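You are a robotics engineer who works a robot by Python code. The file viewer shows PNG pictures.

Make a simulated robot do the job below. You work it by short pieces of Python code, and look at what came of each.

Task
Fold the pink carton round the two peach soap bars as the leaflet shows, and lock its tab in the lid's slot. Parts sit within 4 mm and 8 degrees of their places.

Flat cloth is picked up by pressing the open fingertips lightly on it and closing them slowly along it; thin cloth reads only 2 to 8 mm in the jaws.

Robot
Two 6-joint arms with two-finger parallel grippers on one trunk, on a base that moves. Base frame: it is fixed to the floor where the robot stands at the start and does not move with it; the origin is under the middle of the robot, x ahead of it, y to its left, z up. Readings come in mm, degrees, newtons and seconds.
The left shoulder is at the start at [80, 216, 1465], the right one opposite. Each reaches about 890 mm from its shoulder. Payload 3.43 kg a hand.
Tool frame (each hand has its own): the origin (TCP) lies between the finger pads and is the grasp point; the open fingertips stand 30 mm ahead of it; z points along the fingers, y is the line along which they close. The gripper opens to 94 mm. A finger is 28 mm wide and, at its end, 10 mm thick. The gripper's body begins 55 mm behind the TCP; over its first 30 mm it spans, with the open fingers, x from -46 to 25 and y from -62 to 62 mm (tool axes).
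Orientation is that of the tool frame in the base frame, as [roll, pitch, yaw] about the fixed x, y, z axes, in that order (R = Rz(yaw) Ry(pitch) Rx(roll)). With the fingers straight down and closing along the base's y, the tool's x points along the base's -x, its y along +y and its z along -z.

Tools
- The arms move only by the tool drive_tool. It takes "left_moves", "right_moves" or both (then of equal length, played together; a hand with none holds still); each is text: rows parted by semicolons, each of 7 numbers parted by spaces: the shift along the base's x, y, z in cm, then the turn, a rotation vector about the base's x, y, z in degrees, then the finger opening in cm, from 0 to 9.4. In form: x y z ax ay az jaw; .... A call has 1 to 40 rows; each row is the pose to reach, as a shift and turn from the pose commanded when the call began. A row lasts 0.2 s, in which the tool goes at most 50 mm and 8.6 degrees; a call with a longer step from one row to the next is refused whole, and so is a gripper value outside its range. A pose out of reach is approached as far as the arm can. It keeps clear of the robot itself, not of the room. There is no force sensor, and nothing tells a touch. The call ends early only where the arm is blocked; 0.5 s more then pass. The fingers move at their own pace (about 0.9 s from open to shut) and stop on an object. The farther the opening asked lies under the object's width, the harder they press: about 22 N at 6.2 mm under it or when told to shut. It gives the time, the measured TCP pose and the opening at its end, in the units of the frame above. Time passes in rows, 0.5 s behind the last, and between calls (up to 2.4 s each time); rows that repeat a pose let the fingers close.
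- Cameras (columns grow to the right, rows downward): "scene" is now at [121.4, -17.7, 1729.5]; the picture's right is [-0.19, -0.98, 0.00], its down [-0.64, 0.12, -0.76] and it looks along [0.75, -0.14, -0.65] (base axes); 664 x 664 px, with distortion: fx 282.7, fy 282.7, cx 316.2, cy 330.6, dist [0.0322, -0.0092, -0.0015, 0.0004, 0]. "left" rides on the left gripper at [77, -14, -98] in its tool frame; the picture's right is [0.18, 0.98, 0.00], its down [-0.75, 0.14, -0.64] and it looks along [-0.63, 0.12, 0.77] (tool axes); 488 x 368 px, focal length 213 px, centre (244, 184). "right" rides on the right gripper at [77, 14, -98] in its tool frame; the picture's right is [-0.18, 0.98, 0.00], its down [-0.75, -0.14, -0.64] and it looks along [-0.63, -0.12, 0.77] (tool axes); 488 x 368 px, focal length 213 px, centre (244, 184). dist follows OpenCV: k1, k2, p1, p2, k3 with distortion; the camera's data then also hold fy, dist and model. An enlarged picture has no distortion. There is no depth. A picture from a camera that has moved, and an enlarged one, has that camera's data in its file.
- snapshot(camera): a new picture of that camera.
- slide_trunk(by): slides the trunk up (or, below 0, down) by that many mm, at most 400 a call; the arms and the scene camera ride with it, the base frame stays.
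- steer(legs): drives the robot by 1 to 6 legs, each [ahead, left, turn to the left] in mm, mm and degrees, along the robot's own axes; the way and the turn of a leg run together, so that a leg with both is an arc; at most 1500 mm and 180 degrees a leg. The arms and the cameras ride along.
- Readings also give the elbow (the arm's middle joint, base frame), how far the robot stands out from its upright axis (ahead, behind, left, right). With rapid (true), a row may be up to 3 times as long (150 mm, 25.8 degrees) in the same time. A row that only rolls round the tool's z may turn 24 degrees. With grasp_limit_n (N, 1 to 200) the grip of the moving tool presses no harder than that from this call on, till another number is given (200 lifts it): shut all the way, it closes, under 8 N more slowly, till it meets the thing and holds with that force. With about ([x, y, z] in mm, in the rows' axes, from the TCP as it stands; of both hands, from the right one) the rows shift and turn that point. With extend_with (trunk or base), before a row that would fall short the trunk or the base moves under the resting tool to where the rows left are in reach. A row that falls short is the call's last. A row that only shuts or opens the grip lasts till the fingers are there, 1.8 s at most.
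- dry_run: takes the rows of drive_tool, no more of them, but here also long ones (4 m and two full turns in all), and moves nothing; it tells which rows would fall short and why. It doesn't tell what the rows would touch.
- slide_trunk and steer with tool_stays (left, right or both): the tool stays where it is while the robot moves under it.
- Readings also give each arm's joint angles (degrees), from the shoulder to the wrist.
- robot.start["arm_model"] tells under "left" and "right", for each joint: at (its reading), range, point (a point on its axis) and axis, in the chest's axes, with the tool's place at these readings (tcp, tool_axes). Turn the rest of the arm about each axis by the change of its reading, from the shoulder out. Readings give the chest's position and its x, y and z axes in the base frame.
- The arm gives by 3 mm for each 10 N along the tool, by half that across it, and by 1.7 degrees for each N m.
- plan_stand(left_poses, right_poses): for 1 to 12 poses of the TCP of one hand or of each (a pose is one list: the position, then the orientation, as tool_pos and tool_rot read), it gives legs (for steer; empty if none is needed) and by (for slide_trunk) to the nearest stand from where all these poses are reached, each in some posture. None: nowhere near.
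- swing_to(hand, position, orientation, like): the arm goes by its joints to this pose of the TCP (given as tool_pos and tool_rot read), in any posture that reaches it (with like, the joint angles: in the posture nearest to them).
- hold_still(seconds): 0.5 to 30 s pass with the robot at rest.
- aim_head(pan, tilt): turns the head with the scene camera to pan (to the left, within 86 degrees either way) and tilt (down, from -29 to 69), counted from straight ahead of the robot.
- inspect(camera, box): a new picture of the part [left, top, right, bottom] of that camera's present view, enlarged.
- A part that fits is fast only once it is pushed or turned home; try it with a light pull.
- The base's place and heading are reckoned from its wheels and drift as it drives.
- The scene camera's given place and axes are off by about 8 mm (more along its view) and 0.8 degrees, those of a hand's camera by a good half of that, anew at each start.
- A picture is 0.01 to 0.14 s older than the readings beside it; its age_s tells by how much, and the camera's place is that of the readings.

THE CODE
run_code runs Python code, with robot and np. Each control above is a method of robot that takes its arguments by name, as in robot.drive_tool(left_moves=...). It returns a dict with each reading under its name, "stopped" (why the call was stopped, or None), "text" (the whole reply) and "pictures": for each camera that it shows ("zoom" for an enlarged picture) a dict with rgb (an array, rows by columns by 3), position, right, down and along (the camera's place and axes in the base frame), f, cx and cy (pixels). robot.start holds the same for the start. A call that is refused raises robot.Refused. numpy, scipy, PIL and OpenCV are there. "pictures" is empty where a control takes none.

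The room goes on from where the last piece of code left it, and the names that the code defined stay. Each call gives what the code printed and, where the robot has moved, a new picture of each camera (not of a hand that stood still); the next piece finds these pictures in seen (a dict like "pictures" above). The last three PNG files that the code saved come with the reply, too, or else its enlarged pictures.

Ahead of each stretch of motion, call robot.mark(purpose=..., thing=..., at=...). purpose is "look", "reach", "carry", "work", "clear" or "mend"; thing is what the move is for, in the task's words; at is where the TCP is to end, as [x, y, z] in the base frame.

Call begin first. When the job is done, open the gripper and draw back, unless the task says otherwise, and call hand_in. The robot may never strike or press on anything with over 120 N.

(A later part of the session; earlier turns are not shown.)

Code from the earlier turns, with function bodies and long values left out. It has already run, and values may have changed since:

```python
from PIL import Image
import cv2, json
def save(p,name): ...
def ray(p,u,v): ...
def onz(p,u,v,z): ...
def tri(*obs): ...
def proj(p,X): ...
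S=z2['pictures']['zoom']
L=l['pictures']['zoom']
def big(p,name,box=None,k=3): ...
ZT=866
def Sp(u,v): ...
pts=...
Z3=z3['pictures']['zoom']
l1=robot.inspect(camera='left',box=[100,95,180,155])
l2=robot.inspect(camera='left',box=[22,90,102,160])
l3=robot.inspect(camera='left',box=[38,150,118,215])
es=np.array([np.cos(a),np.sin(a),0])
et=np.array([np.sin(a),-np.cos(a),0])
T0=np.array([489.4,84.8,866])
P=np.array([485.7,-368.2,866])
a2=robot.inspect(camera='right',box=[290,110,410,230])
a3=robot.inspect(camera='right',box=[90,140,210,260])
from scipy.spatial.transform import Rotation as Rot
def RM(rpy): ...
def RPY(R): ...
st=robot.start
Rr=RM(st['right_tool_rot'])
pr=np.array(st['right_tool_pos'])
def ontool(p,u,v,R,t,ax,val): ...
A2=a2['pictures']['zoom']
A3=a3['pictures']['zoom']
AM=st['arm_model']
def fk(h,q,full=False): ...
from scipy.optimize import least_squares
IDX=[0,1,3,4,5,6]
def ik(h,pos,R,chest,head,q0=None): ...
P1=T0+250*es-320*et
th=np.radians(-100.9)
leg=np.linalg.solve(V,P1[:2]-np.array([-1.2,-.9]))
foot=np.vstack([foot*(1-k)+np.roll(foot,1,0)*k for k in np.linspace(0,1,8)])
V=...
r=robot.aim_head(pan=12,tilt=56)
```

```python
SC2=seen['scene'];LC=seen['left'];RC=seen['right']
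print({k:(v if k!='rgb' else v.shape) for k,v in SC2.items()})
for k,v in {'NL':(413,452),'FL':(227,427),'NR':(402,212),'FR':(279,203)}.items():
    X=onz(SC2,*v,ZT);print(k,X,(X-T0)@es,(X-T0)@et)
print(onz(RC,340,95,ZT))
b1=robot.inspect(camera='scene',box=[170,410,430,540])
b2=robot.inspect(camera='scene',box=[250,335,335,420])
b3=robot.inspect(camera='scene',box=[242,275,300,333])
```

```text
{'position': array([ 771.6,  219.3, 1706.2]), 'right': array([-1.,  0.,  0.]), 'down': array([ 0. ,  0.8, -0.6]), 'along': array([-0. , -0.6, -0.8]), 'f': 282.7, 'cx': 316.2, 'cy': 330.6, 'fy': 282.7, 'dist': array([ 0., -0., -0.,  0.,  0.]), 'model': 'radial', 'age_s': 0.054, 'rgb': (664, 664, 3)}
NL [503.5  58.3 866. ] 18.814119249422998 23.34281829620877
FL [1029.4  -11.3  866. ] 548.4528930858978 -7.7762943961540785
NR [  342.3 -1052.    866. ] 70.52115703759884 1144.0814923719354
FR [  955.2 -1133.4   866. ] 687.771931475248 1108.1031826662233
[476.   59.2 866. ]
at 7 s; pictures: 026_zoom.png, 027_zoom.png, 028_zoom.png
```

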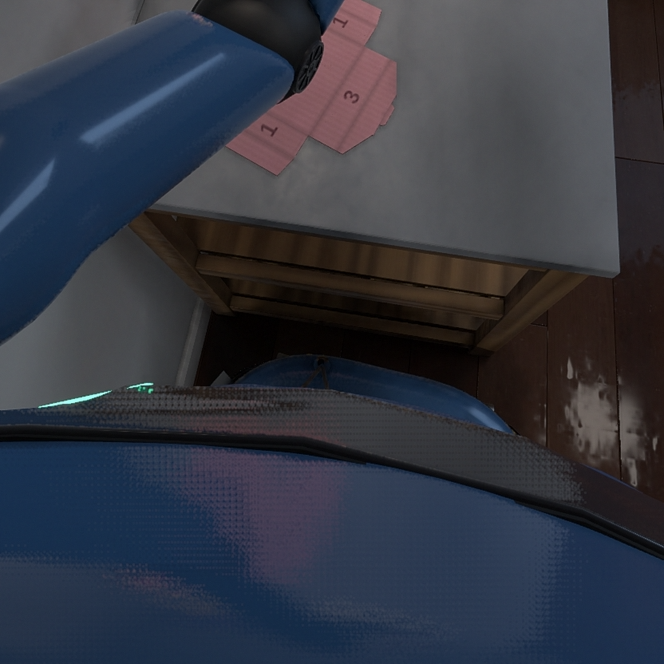

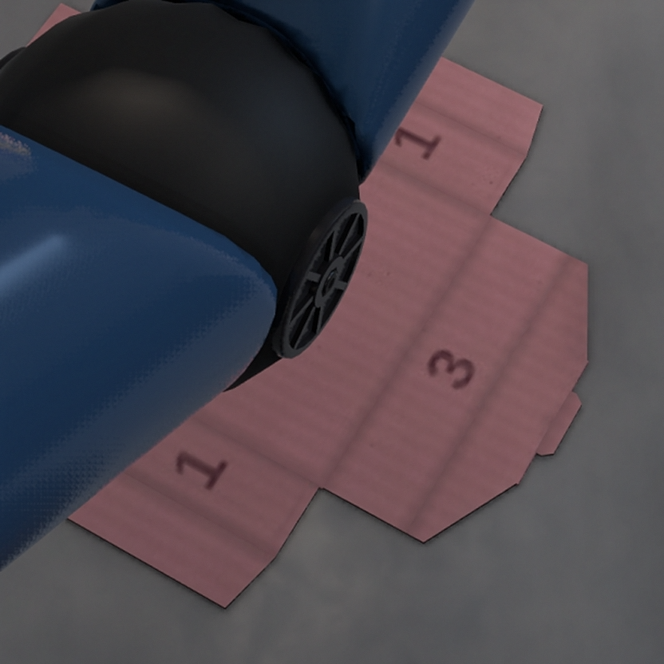

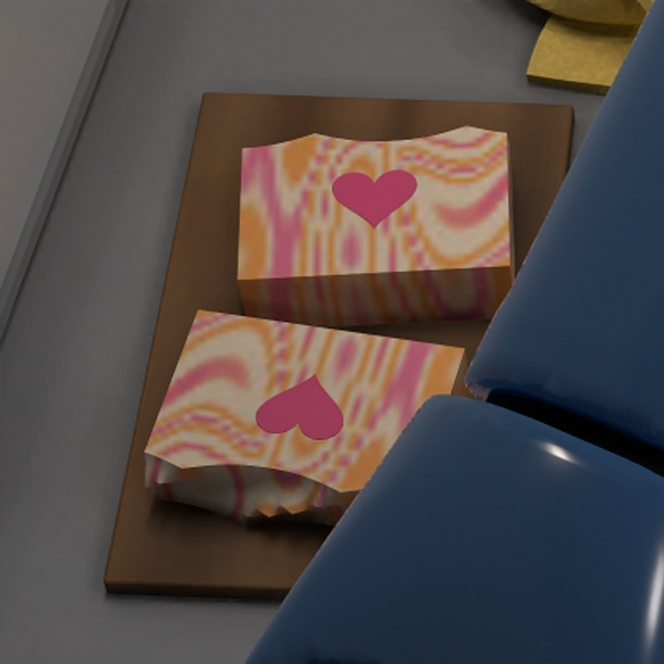

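```python
st2=r
def insp(cam,box):
    z=robot.inspect(camera=cam,box=box);p=z['pictures']['zoom'];p['cam']=cam;return p
c1=insp('left',[268,0,428,100]);c2=insp('left',[368,0,488,100]);c3=insp('left',[320,100,440,200])
cf1=insp('left',[130,105,230,185]);cf2=insp('left',[280,135,380,215])
for i,p in enumerate((c1,c2,c3)): big(p,f'c{i}.png',None,2)
```

```text
at 7 s; pictures: c0.png, c1.png, c2.png
```

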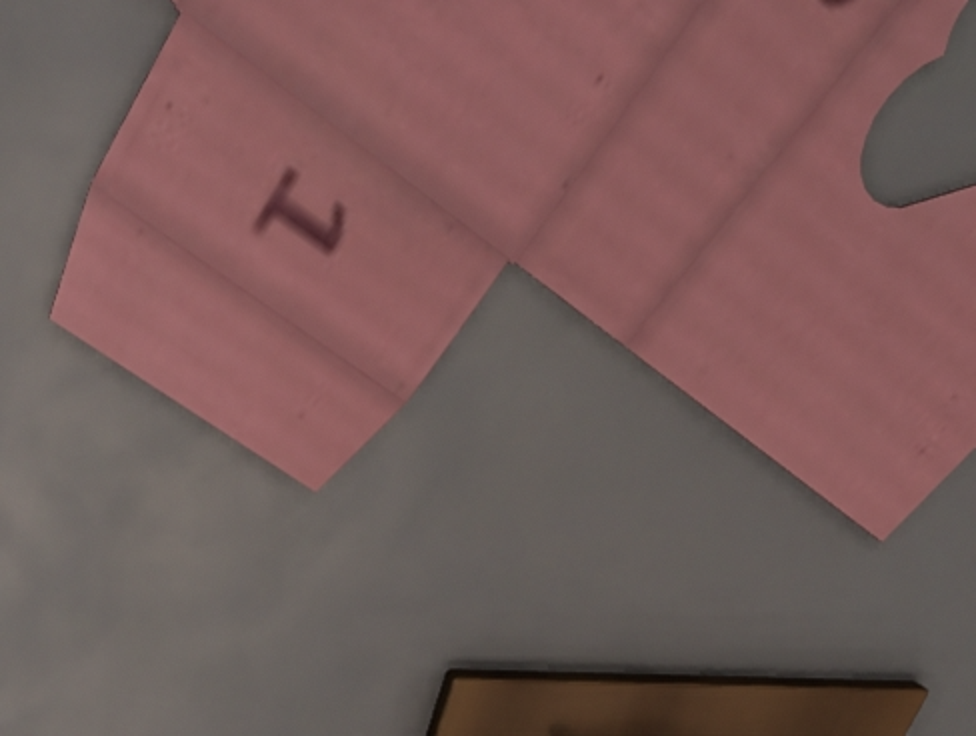

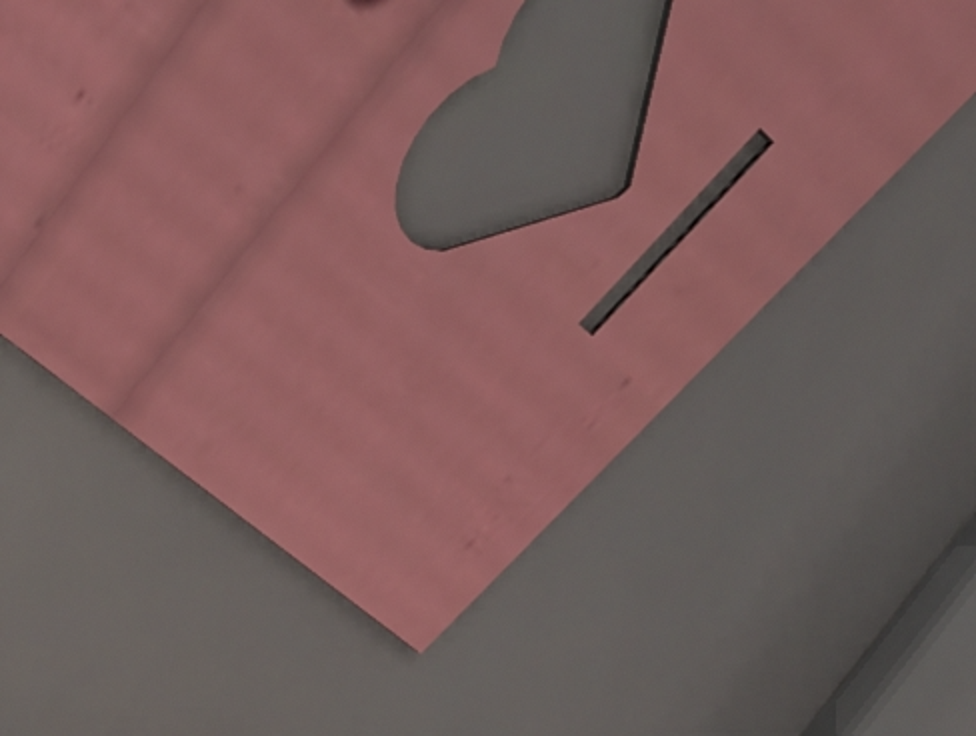

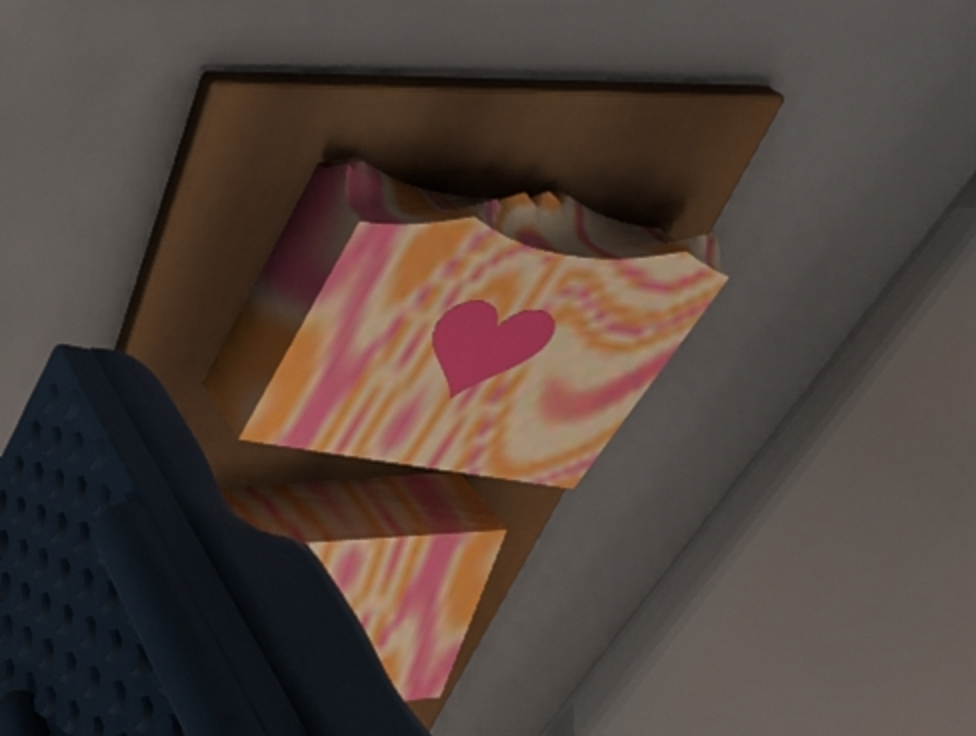

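```python
rf1=insp('right',[120,135,220,215]);rf2=insp('right',[280,110,380,190])
def sheet(ps,name,k=1,gain=1):
    ims=[cv2.resize(np.clip(p['rgb'].astype(float)*gain,0,255).astype(np.uint8),None,fx=k,fy=k,interpolation=cv2.INTER_CUBIC) for p in ps]
    Image.fromarray(np.hstack(ims)).save(name)
sheet([cf1,cf2],'f1.png',1,1.8);sheet([rf1,rf2],'f2.png',1,1.8)
```

```text
at 7 s; pictures: f1.png, f2.png
```

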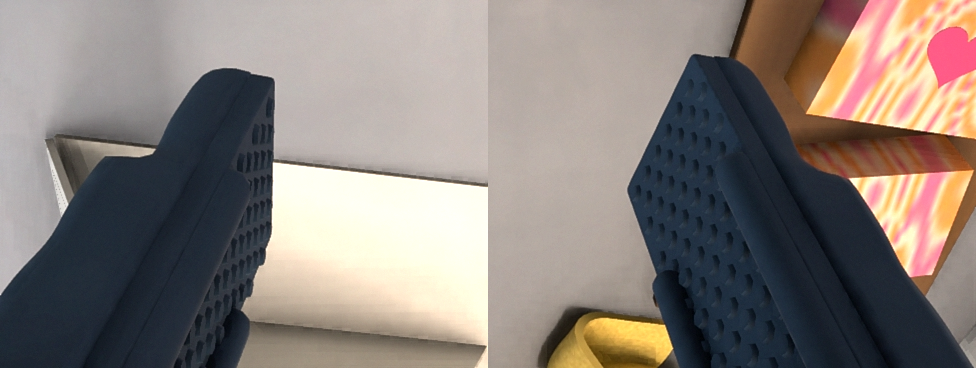

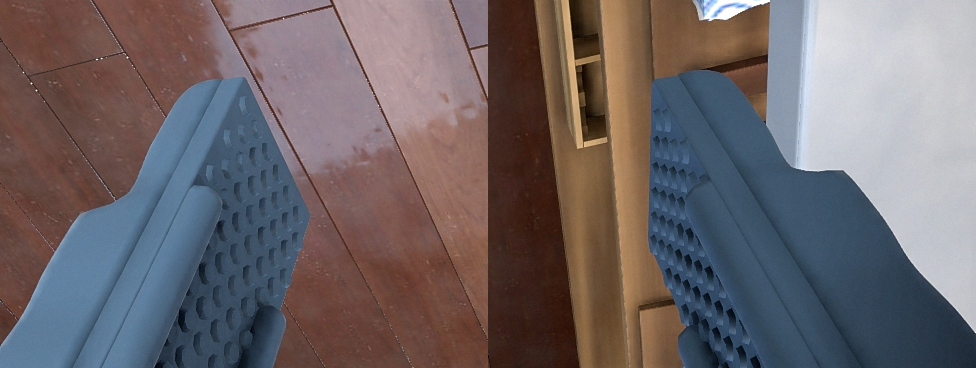

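```python
S['cam']='scene';Z3['cam']='scene';L['cam']='left'
B2=b2['pictures']['zoom'];B3=b3['pictures']['zoom'];B2['cam']=B3['cam']='scene'
l1p,l2p,l3p=[z['pictures']['zoom'] for z in (l1,l2,l3)]
for p in (l1p,l2p,l3p): p['cam']='left'
def h2(u,v,k=2): return ((u+.5)/k-.5,(v+.5)/k-.5)
CAL={'scene':np.zeros(6),'left':np.zeros(6),'right':np.zeros(6)}
def fix(p,cal=None):
    c=(cal or CAL)[p['cam']];R=np.c_[p['right'],p['down'],p['along']]
    R2=R@Rot.from_rotvec(np.radians(c[3:])).as_matrix()
    q=dict(p);q['position']=p['position']+R@c[:3];q['right'],q['down'],q['along']=R2.T;return q
# carton points (u,v) ; name+L/R
CP0={'lid':(174,68.3),'bF':(46,69),'bN':(-46,69),'f2':(-93,68.7),'f3':(-113,30),'tab':(-113.5,15),'tab2':(-119.5,12.2),'sfar':(39.5,127.5),'snear':(-39.5,127.5),'slotf':(151,16.3),'slotn':(146.7,16.3)}
OBS=[] # (pic,epoch,name,u,v)
m={'lidL':'lidL','lidR':'lidR','bFL':'bFL','bFR':'bFR','bNL':'bNL','bNR':'bNR','fL2':'f2L','fR2':'f2R','fL3':'f3L','fR3':'f3R','tabL':'tabL','tabR':'tabR','tabL2':'tab2L','tabR2':'tab2R','sLfar':'sfarL','sLnear':'snearL','sRfar':'sfarR','sRnear':'snearR','slotL':'slotfL','slotR':'slotfR','slotL2':'slotnL','slotR2':'slotnR'}
for k,n in m.items(): OBS.append((S,0,n,*Sp(*pts[k])))
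for n,uv in {'f3R':(175,126),'f3L':(583,404),'tab2R':(322,179),'tab2L':(486,291),'tabR':(283,194),'tabL':(490,338)}.items(): OBS.append((l1p,0,n,*h2(*uv)))
for n,uv in {'snearR':(232,85),'sfarR':(134,433),'bFR':(497,655),'bNR':(650,299),'f2R':(742,90)}.items(): OBS.append((l2p,0,n,*h2(*uv)))
for n,uv in {'lidR':(143,443),'slotnR':(468,501),'slotfR':(462,511),'slotnL':(636,580),'slotfL':(632,590)}.items(): OBS.append((l3p,0,n,*h2(*uv)))
for n,uv in {'snearR':(543,105),'bNR':(492,216),'f2R':(588,265),'f3R':(587,361),'f3L':(519,483),'f2L':(424,541),'bNL':(319,486),'snearL':(225,606)}.items(): OBS.append((B2,1,n,*uv))
for n,uv in {'snearR':(50,317),'sfarR':(316,492),'bFR':(510,260),'bNR':(179,11),'lidR':(882,541)}.items(): OBS.append((c1,1,n,*h2(*uv)))
for n,uv in {'lidR':(420,653),'slotnR':(579,323),'slotfR':(592,336),'slotnL':(760,128),'slotfL':(774,142)}.items(): OBS.append((c2,1,n,*h2(*uv)))
# bars: top-face corners; frame x along length, y toward rough side ; names bar+corner
for n,uv in {'A1':(262,241),'A2':(285,364),'A3':(166,361),'A4':(148,238),'B1':(362,374),'B2':(292,254),'B3':(396,238),'B4':(473,357),'A2b':(280,400),'B1b':(354,409)}.items(): OBS.append((Z3,0,n,*uv))
for n,uv in {'A1':(198,310),'A2':(464,349),'A4':(145,452),'B1':(510,265),'B2':(238,279),'B3':(242,148),'B4':(507,133)}.items(): OBS.append((B3,1,n,*uv))
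for n,uv in {'A1':(573,489),'A2':(239,438),'A3':(359,222),'A4':(729,277),'A2b':(203,383),'B2':(505,530),'B3':(440,696)}.items(): OBS.append((c3,1,n,*h2(*uv)))
FOBS=[]
def fobs(p,st_,h,lst):
    R=RM(st_[h+'_tool_rot']);t=np.array(st_[h+'_tool_pos'])
    for sx,sy,u,v in lst: FOBS.append((p,R,t,sx,sy*st_[h+'_opening']/2,u,v))
fobs(cf1,st2,'left',[(1,-1,273,77),(-1,-1,272,228)]);fobs(cf2,st2,'left',[(1,1,206,54),(-1,1,139,190)])
fobs(rf1,st2,'right',[(1,-1,245,77),(-1,-1,310,216)]);fobs(rf2,st2,'right',[(1,1,164,82),(-1,1,160,238)])
def R2(a): a=np.radians(a);return np.array([[np.cos(a),-np.sin(a),0],[np.sin(a),np.cos(a),0],[0,0,1]])
PAR={'scene':(np.zeros(6),[6,6,8,.6,.6,.6]),'left':(np.zeros(6),[3.5,3.5,4.5,.4,.4,.4]),'right':(np.zeros(6),[3.5,3.5,4.5,.4,.4,.4]),
 'zt':([866.],[20]),'C':([832,-165,-31.],[99,99,20]),'A':([895,-428,-13.],[99,99,20]),'B':([885,-451,178.],[99,99,20]),'bar':([87,57,57,28,36.],[9,9,9,9,9]),
 'drift':([0,0,0.],[60,60,6]),'tilt':([0,0,0.],[.08,.08,.7]),'fin':([14,30,0.],[.5,1.5,.7])}
for k,v in CP0.items(): PAR[k]=(np.array(v,float),[3,3])
def unpack(x):
    o={};i=0
    for k,(v,s_) in PAR.items(): o[k]=x[i:i+len(v)];i+=len(v)
    return o
def wp(P,n):
    zt=P['zt'][0]
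    if n[0] in 'AB' and n[1].isdigit():
        Lb,w3,w4,hb,zb=P['bar'];loc={'1':(Lb/2,0),'2':(-Lb/2,0),'3':(-Lb/2,w3),'4':(Lb/2,w4)}[n[1]]
        b=P[n[0]];return np.array([b[0],b[1],zt+zb-(hb if n.endswith('b') else 0)])+R2(b[2])@np.r_[loc,0]
    u,v=P[n[:-1]];v=v if n[-1]=='L' else -v;C=P['C']
    return np.array([C[0],C[1],zt+1.5])+R2(C[2])@np.array([u,v,0])
def resid(x,show=False):
    P=unpack(x);r=[];cache={}
    for p,e,n,u,v in OBS:
        if id(p) not in cache: cache[id(p)]=fix(p,P)
        X=wp(P,n)
        if e==0:
            o=np.array([800,-200,866.]);X=Rot.from_rotvec(np.radians([P['tilt'][0],P['tilt'][1],P['drift'][2]])).apply(X-o)+o+np.r_[P['drift'][:2],P['tilt'][2]]
        q=cache[id(p)];d=np.linalg.norm(X-q['position']);e_=(proj(q,X)-[u,v])*d/p['f']
        r+=list(e_/0.5)
        if show and np.abs(e_).max()>.8: print(p['cam'],e,n,e_)
    for p,R,t,sx,y,u,v in FOBS:
        X=t+R@np.array([sx*P['fin'][0],y+np.sign(y)*P['fin'][2],P['fin'][1]]);q=fix(p,P);e_=(proj(q,X)-[u,v])*150/p['f'];r+=list(e_/.3)
        if show: print('fin',p['cam'],e_)
    for k,(v,s_) in PAR.items(): r+=list((P[k]-v)/np.array(s_))
    return np.array(r)
def solve(show=True):
    global P
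    x0=np.concatenate([np.array(v,float) for v,_ in PAR.values()])
    so=least_squares(resid,x0,loss='soft_l1',f_scale=2);P=unpack(so.x);sd=unpack(np.sqrt(np.diag(np.linalg.inv(so.jac.T@so.jac))))
    for k in CAL: CAL[k]=P[k].copy()
    resid(so.x,show)
    for k in P: print(k,np.round(P[k],2).tolist(),'+-',np.round(sd[k],1).tolist())
solve()
```

```text
scene 0 A2b [-1.3 -0.4]
fin left [ 0.2 -0.2]
fin left [-0.3  0.4]
fin left [-0.1  0.1]
fin left [ 0.1 -0.3]
fin right [0.  0.1]
fin right [ 0.  -0.3]
fin right [-0.1 -0.2]
fin right [0.1 0.3]
scene [8.75, 4.46, 8.74, 0.25, 0.34, -0.54] +- [2.0, 2.3, 1.7, 0.1, 0.1, 0.1]
left [-6.6, 3.37, -6.09, 0.14, -0.08, -0.95] +- [0.3, 0.9, 2.0, 0.1, 0.1, 0.1]
right [0.04, -4.31, 1.11, 0.14, 0.09, 0.3] +- [1.1, 1.3, 1.9, 0.4, 0.4, 0.2]
zt [858.57] +- [2.7]
C [839.18, -185.66, -28.8] +- [1.0, 1.1, 0.1]
A [920.68, -448.22, -10.12] +- [1.0, 1.6, 0.2]
B [908.9, -472.09, 184.35] +- [1.0, 1.7, 0.2]
bar [88.04, 57.49, 58.51, 24.89, 33.32] +- [0.4, 0.4, 0.3, 0.5, 0.9]
drift [-2.09, 3.61, -2.32] +- [1.6, 1.0, 0.1]
tilt [-0.06, -0.02, 0.52] +- [0.1, 0.1, 0.6]
fin [13.26, 29.52, 0.45] +- [0.2, 1.4, 0.6]
lid [175.39, 68.49] +- [1.1, 0.3]
bF [46.07, 68.98] +- [1.0, 0.3]
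bN [-46.56, 69.05] +- [1.0, 0.3]
f2 [-93.35, 68.3] +- [1.0, 0.3]
f3 [-113.79, 29.78] +- [1.0, 0.2]
tab [-114.42, 15.14] +- [1.0, 0.2]
tab2 [-120.37, 12.04] +- [1.0, 0.2]
sfar [39.82, 127.52] +- [1.0, 0.4]
snear [-39.87, 127.36] +- [1.0, 0.4]
slotf [151.97, 16.45] +- [1.1, 0.1]
slotn [147.87, 16.36] +- [1.1, 0.1]
at 7 s; pictures: none, as the robot has not moved
```

```python
from scipy.spatial.transform import Slerp
from scipy.interpolate import PchipInterpolator
LAST=st2;CMD={}
def sync(r,hs=('left','right')):
    global LAST;LAST=r
    for h in hs: CMD[h]=[np.array(r[h+'_tool_pos'],float),RM(r[h+'_tool_rot']),CMD[h][2] if h in CMD else 94.]
sync(st2)
def TR(yh,tx=0,ty=0):
    # fingers down, closing axis (tool y) heading yh; then turned about own y by ty, about own x by tx
    return RM([180,0,yh+90])@Rot.from_euler('YX',[ty,tx],degrees=True).as_matrix()
def plan(h,wps,v=30,w=7,n=None,ease=True):
    ps=[CMD[h][0]];Rs=[CMD[h][1]];js=[CMD[h][2]]
    for wpt in wps:
        ps.append(np.array(wpt[0],float) if wpt[0] is not None else ps[-1]);Rs.append(wpt[1] if len(wpt)>1 and wpt[1] is not None else Rs[-1]);js.append(wpt[2] if len(wpt)>2 and wpt[2] is not None else js[-1])
    t=[0]
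    for i in range(1,len(ps)):
        vv=wps[i-1][3] if len(wps[i-1])>3 else v
        t.append(t[-1]+max(np.linalg.norm(ps[i]-ps[i-1])/vv,np.degrees(Rot.from_matrix(Rs[i]@Rs[i-1].T).magnitude())/w,.05))
    t=np.array(t);N=n or int(np.ceil(t[-1]+(1 if ease else 0)))
    k=np.arange(1,N+1)/N
    if ease and N>=3:
        sp=np.ones(N);sp[0]=sp[-1]=.5;k=np.cumsum(sp)/sp.sum()
    tt=np.minimum(k*t[-1],t[-1])
    pp=PchipInterpolator(t,np.array(ps))(tt) if len(ps)>2 else np.array([ps[0]+(ps[1]-ps[0])*a for a in tt/t[-1]])
    RR=Slerp(t,Rot.from_matrix(np.array(Rs)))(tt).as_matrix();jj=np.interp(tt,t,js)
    return [(a,b,c_) for a,b,c_ in zip(pp,RR,jj)]
def rows(h,poses):
    p0,R0,_=CMD[h]
    return '; '.join(' '.join(f'{x:.3f}' for x in np.r_[(p-p0)/10,np.degrees(Rot.from_matrix(R@R0.T).as_rotvec()),j/10]) for p,R,j in poses)
def run(left=None,right=None,dry=False,**kw):
    global LAST
    d={h:list(x) for h,x in (('left',left),('right',right)) if x}
    N=max(len(x) for x in d.values())
    for h in d: d[h]+=[d[h][-1]]*(N-len(d[h]))
    a={h+'_moves':rows(h,x) for h,x in d.items()}
    if dry:
        r=robot.dry_run(**a);print(N,'rows:',r['text']);return r
    r=robot.drive_tool(**a,**kw);LAST=r
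    for h,x in d.items(): CMD[h]=[x[-1][0].copy(),x[-1][1].copy(),x[-1][2]]
    print(N,'rows t',r['time_s'],'stopped',r['stopped'],'chest z',r['chest position'][2])
    for h in d:
        e=np.array(r[h+'_tool_pos'])-CMD[h][0];er=np.degrees(Rot.from_matrix(RM(r[h+'_tool_rot'])@CMD[h][1].T).as_rotvec())
        print(h,r[h+'_tool_pos'],'err',e,'rot err',er,'open',r[h+'_opening'],'q',r[h+'_joint angles'])
    extra=[ln for ln in r['text'].split('\n') if not ln.startswith(('time_s','left_','right_','trunk travel','robot x','stands','chest','head pan'))]
    if extra: print(extra)
    return r
CH=np.array(st2['chest position']);HD=-102.16
def chk(h,pos,R,cz,q0=None):
    q,e=ik(h,pos,R,np.array([CH[0],CH[1],cz]),HD,q0);return np.round(q).tolist(),round(e,1)
ZT=P['zt'][0]
def CW(u,v,z=0): return np.array([P['C'][0],P['C'][1],ZT])+R2(P['C'][2])@np.array([u,v,z])
def CU(X): return R2(P['C'][2]).T@(np.array(X)-np.array([P['C'][0],P['C'][1],ZT]))
def barc(n,y=31): return np.array([P[n][0],P[n][1],ZT])+R2(P[n][2])@np.array([0,y,0])
for uv in ((22,100),(660,100)):
    X=onz(fix(S),*uv,ZT);o=np.array([800,-200,866.]);print('back edge',R2(P['drift'][2]).T@(X-o-np.r_[P['drift'][:2],0])+o)
for cz in (1340,1365,1390,1420):
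    print(cz)
    print(' pickA',chk('left',barc('A')+[0,0,42],TR(P['A'][2]),cz))
    for v in (34,-34):
        for z in (36,66): print(' placeA',v,z,chk('left',CW(0,v,z),TR(P['C'][2]+180),cz))
    for ty in (25,35,-25): print(' pickB',ty,chk('left',barc('B')+[0,0,42],TR(P['B'][2]-180,ty=ty),cz),TR(P['B'][2]-180,ty=ty)[:,2]*10)
```

```text
back edge [1096.6  -38.   858.6]
back edge [1042.8 -430.   858.6]
1340
 pickA ([8.0, 51.0, 0.0, 40.0, -0.0, -91.0, -6.0], np.float64(0.0))
 placeA 34 36 ([-6.0, 5.0, 0.0, 112.0, -0.0, -115.0, 169.0], np.float64(8.9))
 placeA 34 66 ([-6.0, 5.0, 0.0, 116.0, -0.0, -115.0, 169.0], np.float64(25.7))
 placeA -34 36 ([-7.0, 16.0, 0.0, 98.0, -0.0, -114.0, 171.0], np.float64(0.0))
 placeA -34 66 ([-7.0, 16.0, 0.0, 102.0, -0.0, -115.0, 171.0], np.float64(14.6))
 pickB 25 ([8.0, 66.0, 0.0, 12.0, 3.0, -82.0, 8.0], np.float64(104.5)) [-0.3  4.2 -9.1]
 pickB 35 ([9.0, 66.0, 0.0, 12.0, 5.0, -87.0, 8.0], np.float64(129.0)) [-0.4  5.7 -8.2]
 pickB -25 ([6.0, 52.0, 0.0, 34.0, -5.0, -61.0, 12.0], np.float64(0.0)) [ 0.3 -4.2 -9.1]
1365
 pickA ([8.0, 52.0, 0.0, 33.0, -0.0, -85.0, -6.0], np.float64(0.0))
 placeA 34 36 ([-6.0, 5.0, 0.0, 108.0, -0.0, -113.0, 169.0], np.float64(0.0))
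 placeA 34 66 ([-6.0, 5.0, 0.0, 113.0, -0.0, -115.0, 169.0], np.float64(11.8))
 placeA -34 36 ([-7.0, 15.0, 0.0, 95.0, -0.0, -110.0, 171.0], np.float64(0.0))
 placeA -34 66 ([-7.0, 17.0, 0.0, 98.0, -0.0, -115.0, 171.0], np.float64(0.1))
 pickB 25 ([8.0, 64.0, 0.0, 12.0, 3.0, -79.0, 8.0], np.float64(110.3)) [-0.3  4.2 -9.1]
 pickB 35 ([9.0, 65.0, 0.0, 12.0, 5.0, -84.0, 8.0], np.float64(134.6)) [-0.4  5.7 -8.2]
 pickB -25 ([6.0, 56.0, 0.0, 21.0, -6.0, -53.0, 13.0], np.float64(0.0)) [ 0.3 -4.2 -9.1]
1390
 pickA ([8.0, 58.0, 0.0, 16.0, -0.0, -74.0, -6.0], np.float64(0.0))
 placeA 34 36 ([-6.0, 4.0, 0.0, 105.0, -0.0, -109.0, 169.0], np.float64(0.0))
 placeA 34 66 ([-6.0, 5.0, 0.0, 109.0, -0.0, -114.0, 169.0], np.float64(0.0))
 placeA -34 36 ([-7.0, 15.0, 0.0, 91.0, -0.0, -106.0, 171.0], np.float64(0.0))
 placeA -34 66 ([-7.0, 16.0, 0.0, 95.0, -0.0, -111.0, 171.0], np.float64(0.0))
 pickB 25 ([8.0, 62.0, 0.0, 12.0, 3.0, -76.0, 8.0], np.float64(116.7)) [-0.3  4.2 -9.1]
 pickB 35 ([9.0, 63.0, 0.0, 12.0, 5.0, -82.0, 8.0], np.float64(140.8)) [-0.4  5.7 -8.2]
 pickB -25 ([6.0, 58.0, 0.0, 12.0, -6.0, -45.0, 14.0], np.float64(7.2)) [ 0.3 -4.2 -9.1]
1420
 pickA ([8.0, 57.0, 0.0, 12.0, -0.0, -68.0, -6.0], np.float64(9.4))
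 placeA 34 36 ([-6.0, 3.0, 0.0, 100.0, -0.0, -104.0, 169.0], np.float64(0.0))
 placeA 34 66 ([-6.0, 4.0, 0.0, 105.0, -0.0, -109.0, 169.0], np.float64(0.0))
 placeA -34 36 ([-7.0, 14.0, 0.0, 86.0, -0.0, -101.0, 171.0], np.float64(0.0))
 placeA -34 66 ([-7.0, 15.0, 0.0, 91.0, -0.0, -106.0, 171.0], np.float64(0.0))
 pickB 25 ([8.0, 60.0, 0.0, 12.0, 3.0, -73.0, 8.0], np.float64(125.1)) [-0.3  4.2 -9.1]
 pickB 35 ([9.0, 61.0, 0.0, 12.0, 4.0, -78.0, 8.0], np.float64(149.0)) [-0.4  5.7 -8.2]
 pickB -25 ([6.0, 55.0, 0.0, 12.0, -6.0, -41.0, 14.0], np.float64(19.1)) [ 0.3 -4.2 -9.1]
at 7 s; pictures: none, as the robot has not moved
```

```python
robot.mark(purpose='reach',thing='near peach soap bar',at=(barc('A')+[0,0,42]).round().tolist())
r=robot.slide_trunk(by=-90);sync(r);print(r['text'])
pl=plan('left',[(barc('A')+[0,0,95],TR(P['A'][2]),94)],v=40)
run(left=pl,dry=True)
r=run(left=pl)
```

```text
time_s: 8.6
left_tool_pos: [704.8, -307.1, 1021.9]
left_tool_rot: [-180.0, 0.0, 77.9]
left_opening: 94.0
left_joint angles: [-15.5, 42.1, 0.0, 71.9, 0.0, -113.9, 15.6]
left_elbow: [846.9, -35.6, 1132.1]
right_tool_pos: [380.2, 92.8, 909.4]
right_tool_rot: [180.0, 0.1, 77.8]
right_opening: 93.9
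right_joint angles: [28.1, -12.2, 0.0, 127.4, 0.0, -115.1, -28.1]
right_elbow: [576.3, 322.8, 1014.1]
trunk travel left (down, up): [-706.0, 134.0]
robot x, y, heading: [775.3, 326.7, -102.6]
stands out: [683.0, 336.0, 363.0, 402.0]
chest position: [778.1, 325.3, 1376.0]
chest axes: [[-0.2107, -0.9776, 0.0], [0.9776, -0.2107, 0.0], [0.0, 0.0, 1.0]]
head pan, tilt: [11.9, 56.0]
8 rows: every row is in reach
8 rows t 10.6 stopped None chest z 1376.0
left [923.7, -419.3, 954.9] err [-2.4 -1.6  1.3] rot err [ 0.1 -0.   0. ] open 94.0 q [7.7, 50.9, 0.0, 43.0, -0.1, -94.0, -5.7]
["left joints allow a turn about the tool's z of: [160.0, -170.0]"]
at 11 s; pictures: scene, right, left
```

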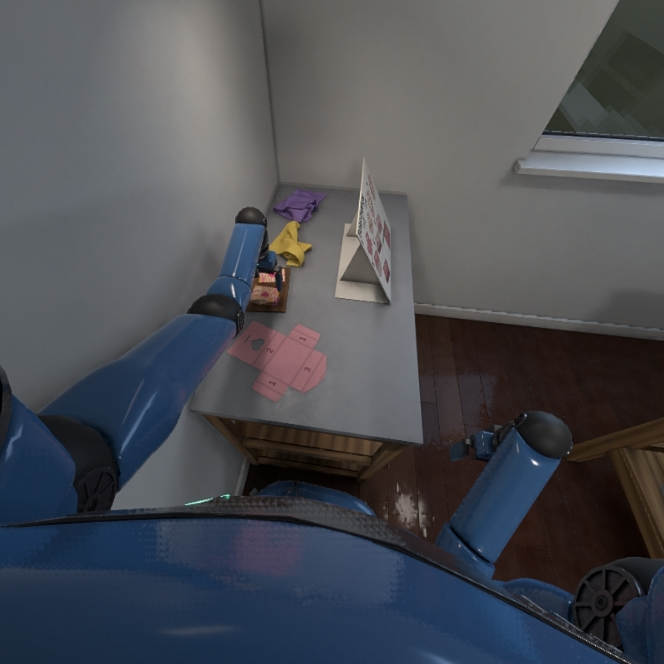

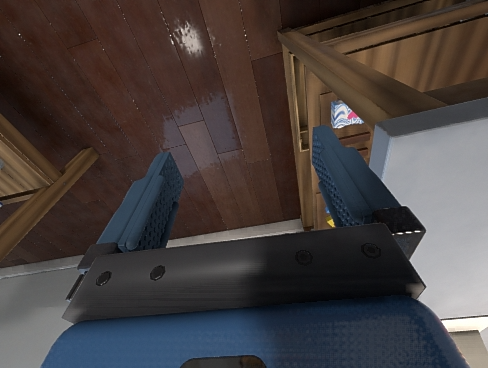

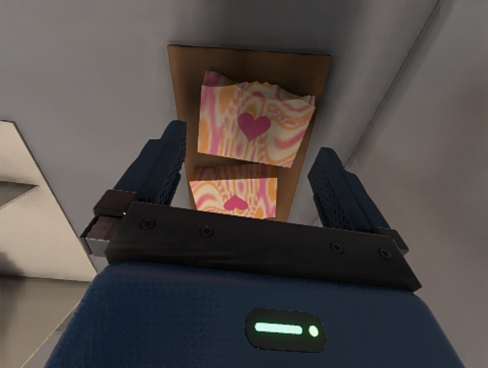

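```python
d1=insp('left',[165,40,335,168]);d2=insp('left',[170,130,300,228]);d3=insp('scene',[222,305,334,417])
print(d1['position'],seen['left']['position'],d3['position'])
def overlay(p,names,name,k=2,extra=None):
    im=cv2.resize(p['rgb'],None,fx=k,fy=k,interpolation=cv2.INTER_CUBIC);q=fix(p)
    for n in names:
        u,v=(proj(q,wp(P,n) if isinstance(n,str) else n)+.5)*k-.5
        if abs(u)<3000 and abs(v)<3000: cv2.circle(im,(int(round(u)),int(round(v))),2,(0,255,0),-1)
    for pl_ in (extra or []):
        uv=np.array([(proj(q,X)+.5)*k-.5 for X in pl_])
        if np.abs(uv).max()<2e4: cv2.polylines(im,[np.round(uv*8).astype(np.int32)],False,(0,255,255),1,cv2.LINE_AA,3)
    Image.fromarray(im).save(name)
BN=['A1','A2','A3','A4','A2b','B1','B2','B3','B4','B1b','B2b'];CN=[k+s_ for k in CP0 for s_ in 'LR']
overlay(d1,BN,'d1.png');overlay(d2,BN,'d2.png');overlay(d3,CN,'d3.png')
```

```text
[ 923.4 -341.5 1052.8] [ 923.4 -341.5 1052.8] [ 771.6  219.4 1617.1]
at 11 s; pictures: d1.png, d2.png, d3.png
```

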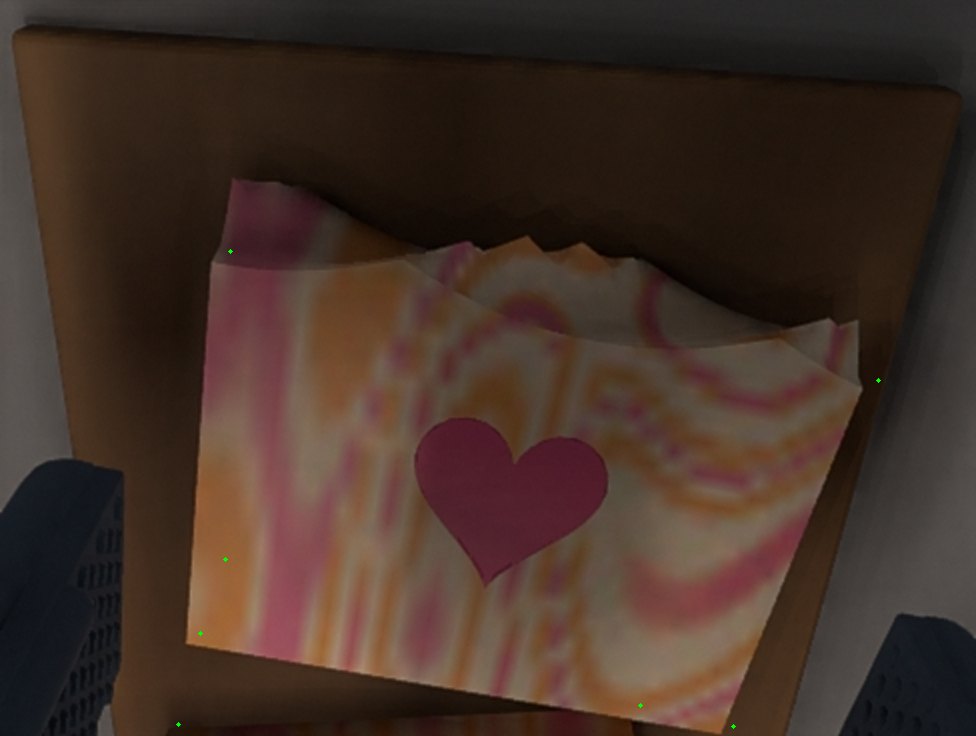

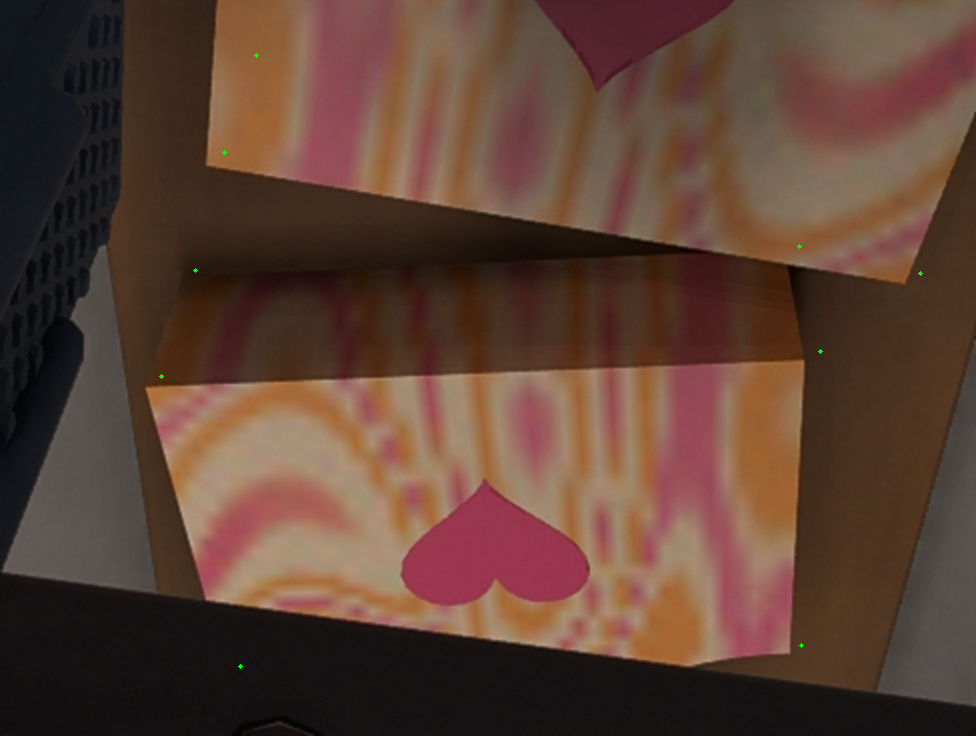

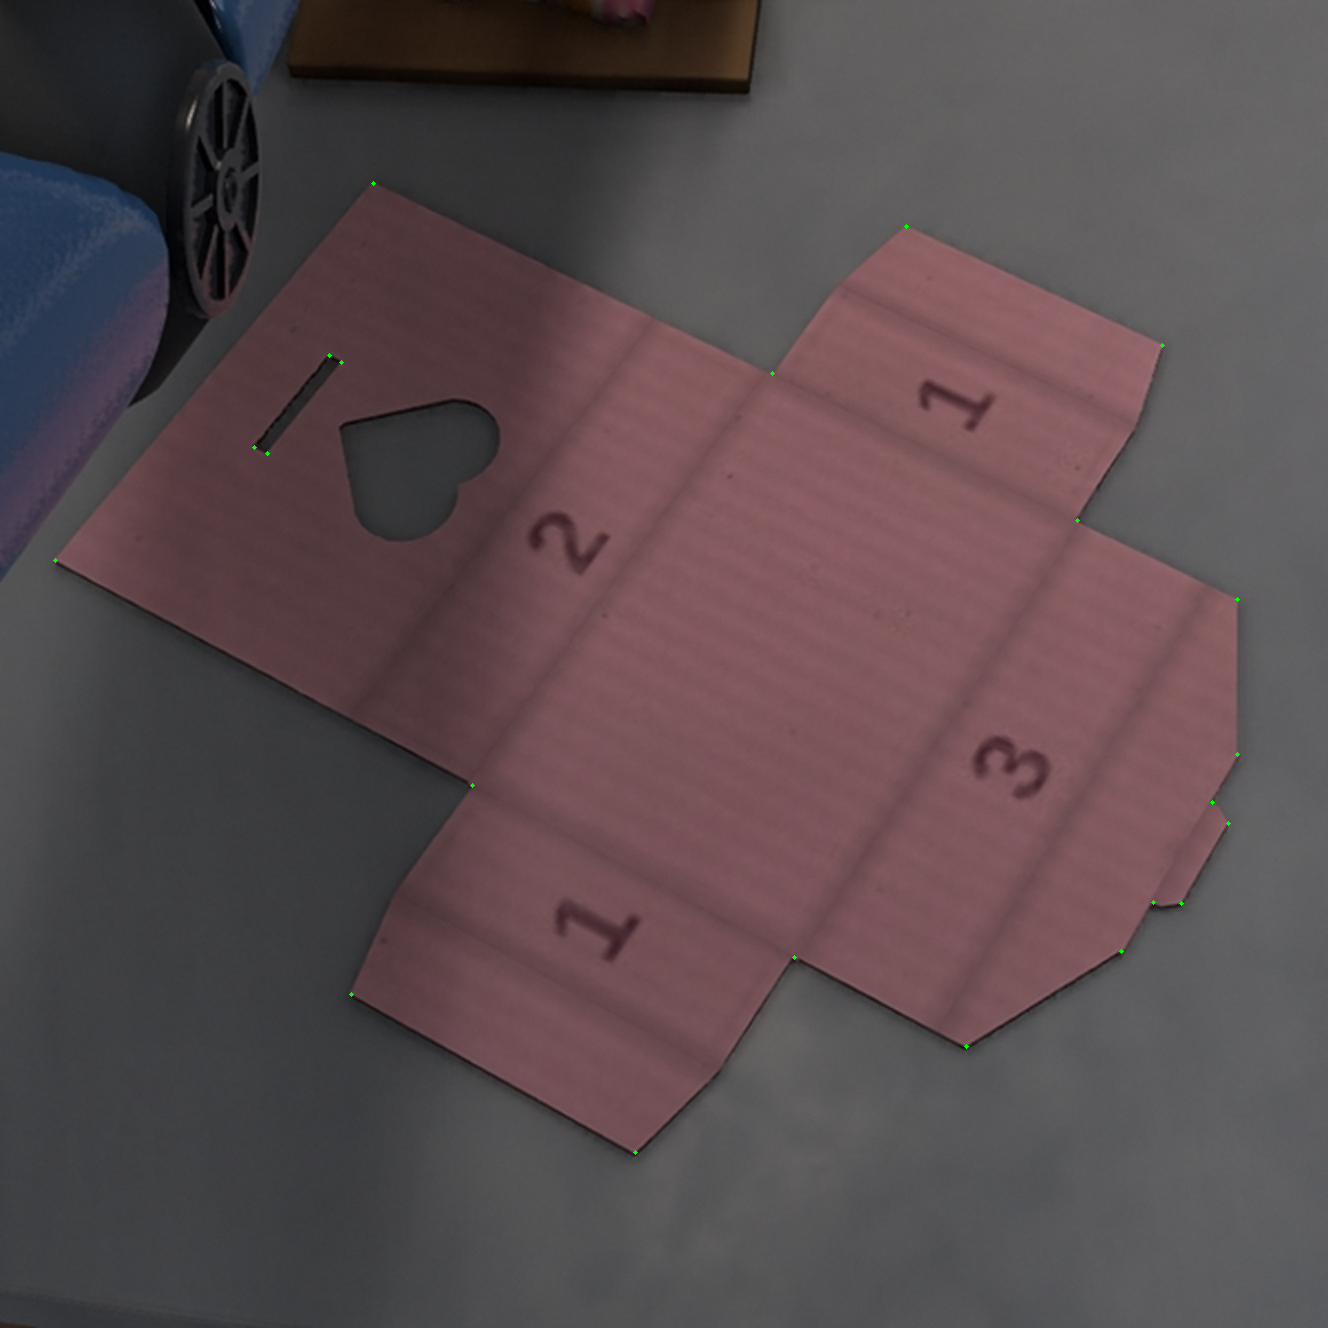

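```python
for n,uv in {'A1':(721,734),'A2':(187,642),'A3':(211,262),'A4':(862,389)}.items(): OBS.append((d1,1,n,*h2(*uv)))
for n,uv in {'A1':(905,284),'A2':(206,165),'B1':(146,387),'B2':(804,360),'B3':(790,653),'B1b':(181,279)}.items(): OBS.append((d2,1,n,*h2(*uv)))
for n,uv in {'lidR':(373,183),'lidL':(55,561),'sfarR':(906,226),'snearR':(1163,345),'bFR':(772,373),'bNR':(1077,520),'f2R':(1237,599),'f3R':(1237,754),'f3L':(1121,951),'f2L':(966,1046),'bNL':(794,957),'snearL':(635,1152),'sfarL':(351,994),'bFL':(472,785)}.items(): OBS.append((d3,1,n,*h2(*uv)))
def grp(p): return 'g'+p['cam']+str(np.round(p['position']).astype(int).tolist())
def resid(x,show=False):
    P=unpack(x);r=[];cache={}
    for p,e,n,u,v in OBS:
        if id(p) not in cache:
            q=fix(p,P);q['position']=q['position']+P[grp(p)];cache[id(p)]=q
        X=wp(P,n)
        if e==0:
            o=np.array([800,-200,866.]);X=Rot.from_rotvec(np.radians([P['tilt'][0],P['tilt'][1],P['drift'][2]])).apply(X-o)+o+np.r_[P['drift'][:2],P['tilt'][2]]
        q=cache[id(p)];d=np.linalg.norm(X-q['position']);e_=(proj(q,X)-[u,v])*d/p['f']
        r+=list(e_/(0.15+0.7*d/p['f']))
        if show and np.abs(e_).max()>.8: print(p['cam'],e,n,e_)
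    for p,R,t,sx,y,u,v in FOBS:
        X=t+R@np.array([sx*P['fin'][0],y+np.sign(y)*P['fin'][2],P['fin'][1]]);q=fix(p,P);e_=(proj(q,X)-[u,v])*150/p['f'];r+=list(e_/.3)
    for k,(v,s_) in PAR.items(): r+=list((P[k]-v)/np.array(s_))
    return np.array(r)
def solve(show=True):
    global P,ZT
    for o in OBS: PAR.setdefault(grp(o[0]),(np.zeros(3),[.8,.8,.6]))
    x0=np.concatenate([np.array(P.get(k,v),float) for k,(v,_) in PAR.items()])
    so=least_squares(resid,x0,loss='soft_l1',f_scale=2);P=unpack(so.x);sd=unpack(np.sqrt(np.diag(np.linalg.inv(so.jac.T@so.jac))))
    for k in CAL: CAL[k]=P[k].copy()
    resid(so.x,show);ZT=P['zt'][0]
    for k in P:
        if k not in CP0: print(k,np.round(P[k],2).tolist(),'+-',np.round(sd[k],1).tolist())
solve()
q=fix(d1);q['position']=q['position']+P[grp(d1)]
def inbar(n,X): return R2(P[n][2]).T@(X-np.array([P[n][0],P[n][1],ZT]))
for nm,uv,z in (('tip',(486,586),0),('lobe',(462,418),0),('lobe',(570,437),0),('rough',(528,237),12),('rough',(583,243),12),('rough',(470,242),12),('end',(234,179),20),('end',(830,319),10)):
    print(nm,inbar('A',onz(q,*h2(*uv),ZT+P['bar'][4]-z)))
```

```text
scene 0 A2b [-1.2 -0.3]
scene [7.11, 4.1, 8.91, 0.25, 0.49, -0.37] +- [2.1, 2.0, 2.5, 0.1, 0.1, 0.1]
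left [-6.32, 3.37, -6.67, 0.13, -0.22, -0.75] +- [0.3, 0.9, 2.0, 0.1, 0.1, 0.1]
right [0.04, -4.28, 0.63, 0.13, 0.09, 0.3] +- [1.1, 1.3, 1.9, 0.4, 0.4, 0.2]
zt [859.93] +- [2.4]
C [838.86, -185.98, -29.02] +- [1.1, 1.2, 0.1]
A [919.12, -448.34, -10.22] +- [0.8, 1.4, 0.2]
B [907.26, -472.12, 184.19] +- [0.8, 1.5, 0.2]
bar [87.93, 57.44, 58.36, 24.95, 33.45] +- [0.3, 0.3, 0.3, 0.4, 0.6]
drift [-3.09, 3.52, -2.34] +- [1.8, 1.4, 0.1]
tilt [-0.03, -0.03, 0.28] +- [0.1, 0.1, 0.6]
fin [13.32, 29.54, 0.6] +- [0.2, 1.4, 0.6]
gscene[121, -18, 1730] [-0.35, -0.06, -0.42] +- [0.8, 0.7, 0.6]
gleft[559, 48, 1207] [0.35, 0.06, 0.2] +- [0.8, 0.7, 0.6]
gscene[772, 219, 1706] [-0.0, -0.17, 0.21] +- [0.6, 0.6, 0.5]
gleft[708, -230, 1208] [-0.61, 0.08, 0.16] +- [0.7, 0.6, 0.5]
gleft[923, -342, 1053] [0.59, 0.42, -0.23] +- [0.7, 0.7, 0.5]
gscene[772, 219, 1617] [0.01, -0.32, 0.07] +- [0.6, 0.6, 0.5]
tip [ 0.1 19.  33.5]
lobe [-8.6 43.7 33.5]
lobe [ 6.7 44.1 33.5]
rough [-3.9 65.4 21.5]
rough [ 3.6 66.1 21.5]
rough [-11.5  63.2  21.5]
end [-44.6  62.8  13.5]
end [39.5 63.8 23.5]
at 11 s; pictures: none, as the robot has not moved
```

```python
sync(LAST,('left',))
gA=barc('A',32)+[0,0,43.5];RA=TR(P['A'][2])
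r=run(left=plan('left',[(gA,RA,94)],v=18))
e1=insp('left',[150,70,350,220]);overlay(e1,BN,'e1.png')
print([RM(r['left_tool_rot']).T@(wp(P,n)-np.array(r['left_tool_pos'])) for n in ('A1','A2','A3','A4')])
```

```text
4 rows t 11.7 stopped None chest z 1376.0
left [927.6, -416.8, 900.9] err [ 2.8  0.  -2.5] rot err [ 0.1 -0.1  0.1] open 94.0 q [7.9, 52.5, 0.0, 30.0, -0.2, -82.6, -5.9]
["left joints allow a turn about the tool's z of: [160.0, -170.0]"]
[array([-32.6,  41.1,   7.5]), array([-32.5, -46.8,   7.4]), array([ 25. , -46.7,   7.5]), array([25.7, 41.3,  7.6])]
at 12 s; pictures: scene, left, e1.png
```

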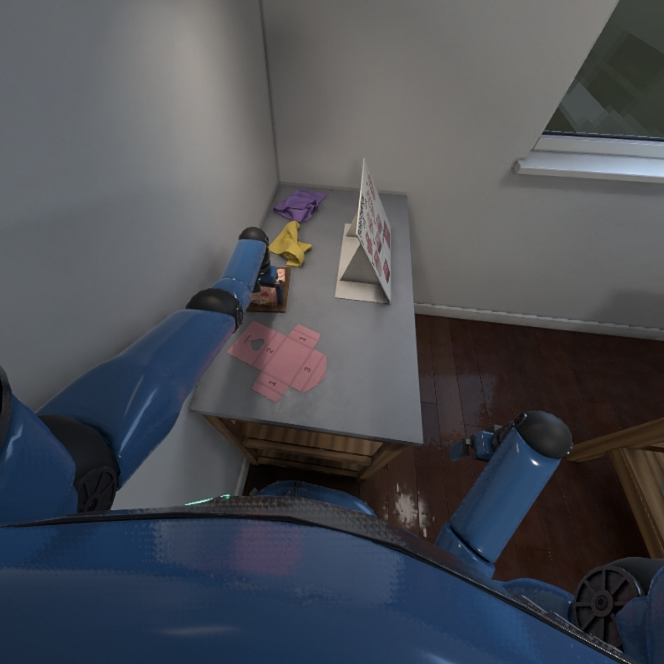

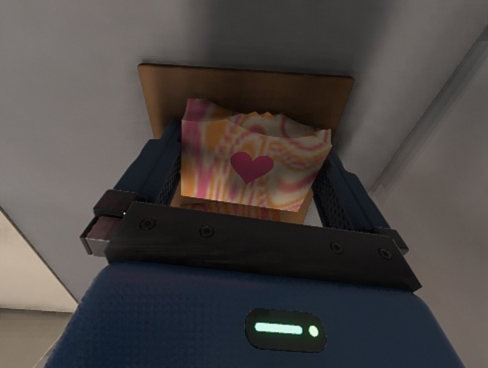

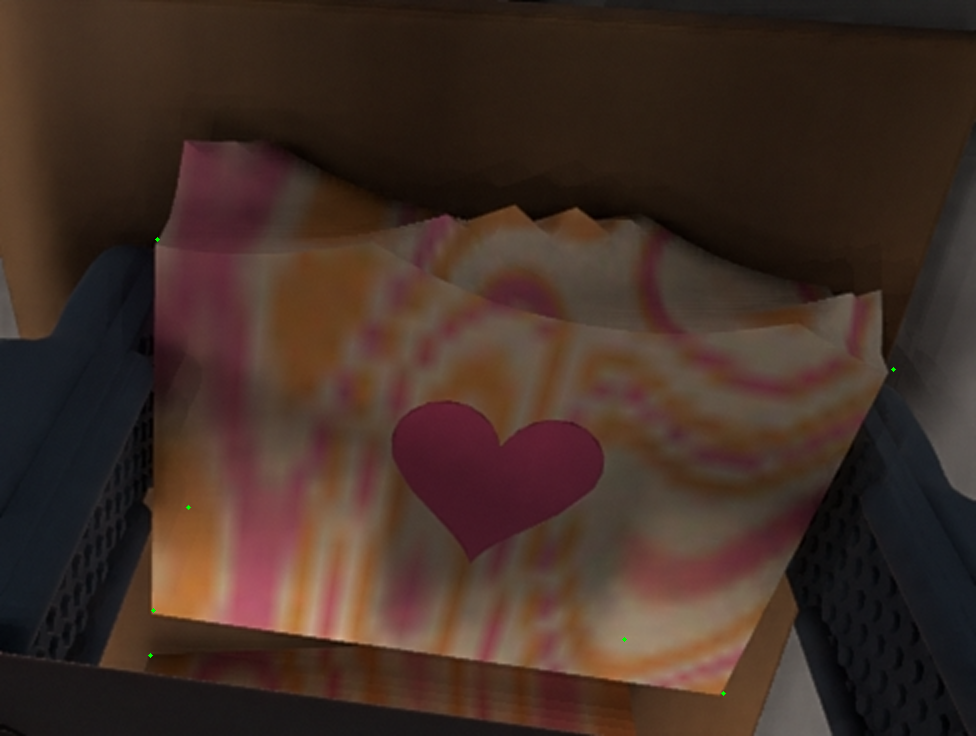

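```python
for n,uv in {'A1':(722,695),'A2':(152,613),'A3':(155,243),'A4':(887,373)}.items(): OBS.append((e1,1,n,*h2(*uv)))
solve(False)
CMD['left'][0]=gA+np.array([2.4,1.6,-1.3])
g=CMD['left'][0]+np.array([-2.9,.4,1.5])
r=run(left=[(g,RA,92),(g,RA,82),(g,RA,82),(g,RA,82)])
Rg=RM(r['left_tool_rot']);pg=np.array(r['left_tool_pos'])
print([Rg.T@(wp(P,n)-pg) for n in ('A1','A2','A3','A4','A2b')])
RAp=TR(P['C'][2]+180)
tA=CW(0,34,62)
mid=(g+tA)/2+[-15,0,12]
wps=[(g+[0,4,26],RA,82,12),(mid,TR(P['A'][2]+80),82),(tA,RAp,82)]
pl=plan('left',wps,v=30,w=8.2)
run(left=pl,dry=True)
```

```text
scene [6.91, 3.98, 8.75, 0.25, 0.51, -0.35] +- [2.1, 2.0, 2.4, 0.1, 0.1, 0.1]
left [-6.27, 3.39, -6.74, 0.13, -0.24, -0.73] +- [0.3, 0.9, 2.0, 0.1, 0.1, 0.1]
right [0.04, -4.26, 0.57, 0.13, 0.09, 0.3] +- [1.1, 1.3, 1.9, 0.4, 0.4, 0.2]
zt [859.95] +- [2.3]
C [838.81, -186.11, -29.05] +- [1.0, 1.1, 0.1]
A [918.99, -448.55, -10.21] +- [0.6, 1.3, 0.2]
B [907.1, -472.32, 184.19] +- [0.6, 1.3, 0.2]
bar [87.94, 57.5, 58.34, 24.97, 33.45] +- [0.3, 0.3, 0.3, 0.4, 0.6]
drift [-3.07, 3.5, -2.34] +- [1.8, 1.4, 0.1]
tilt [-0.04, -0.03, 0.29] +- [0.1, 0.1, 0.6]
fin [13.32, 29.51, 0.62] +- [0.2, 1.4, 0.6]
gscene[121, -18, 1730] [-0.4, -0.06, -0.42] +- [0.8, 0.7, 0.6]
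gleft[559, 48, 1207] [0.4, 0.06, 0.19] +- [0.8, 0.7, 0.6]
gscene[772, 219, 1706] [0.01, -0.2, 0.21] +- [0.5, 0.6, 0.5]
gleft[708, -230, 1208] [-0.72, -0.01, 0.18] +- [0.6, 0.6, 0.5]
gleft[923, -342, 1053] [0.46, 0.22, -0.24] +- [0.5, 0.5, 0.4]
gscene[772, 219, 1617] [0.01, -0.34, 0.07] +- [0.6, 0.6, 0.5]
gleft[926, -338, 998] [0.18, 0.34, 0.01] +- [0.5, 0.5, 0.5]
4 rows t 13.0 stopped None chest z 1376.0
left [924.7, -415.5, 901.5] err [ 0.4 -0.7 -2.1] rot err [0.1 0.3 0.1] open 87.7 q [7.8, 52.0, 0.0, 31.2, 0.3, -83.3, -5.8]
["left joints allow a turn about the tool's z of: [160.0, -170.0]"]
[array([-33.6,  44.2,   7.9]), array([-33.5, -43.8,   8.3]), array([ 24. , -43.6,   8.3]), array([24.7, 44.3,  7.9]), array([-33.5, -43.6,  33.3])]
23 rows: left hand would fall short: row 22, 23 (row 22: joint 5 at its end (1 is at the shoulder); short by 9.0 mm and 5.0 degrees; the last pose is in reach with the trunk moved by 50.0 mm; with extend_with the robot looks for a place from which the rows are in reach)
at 13 s; pictures: scene, left
```

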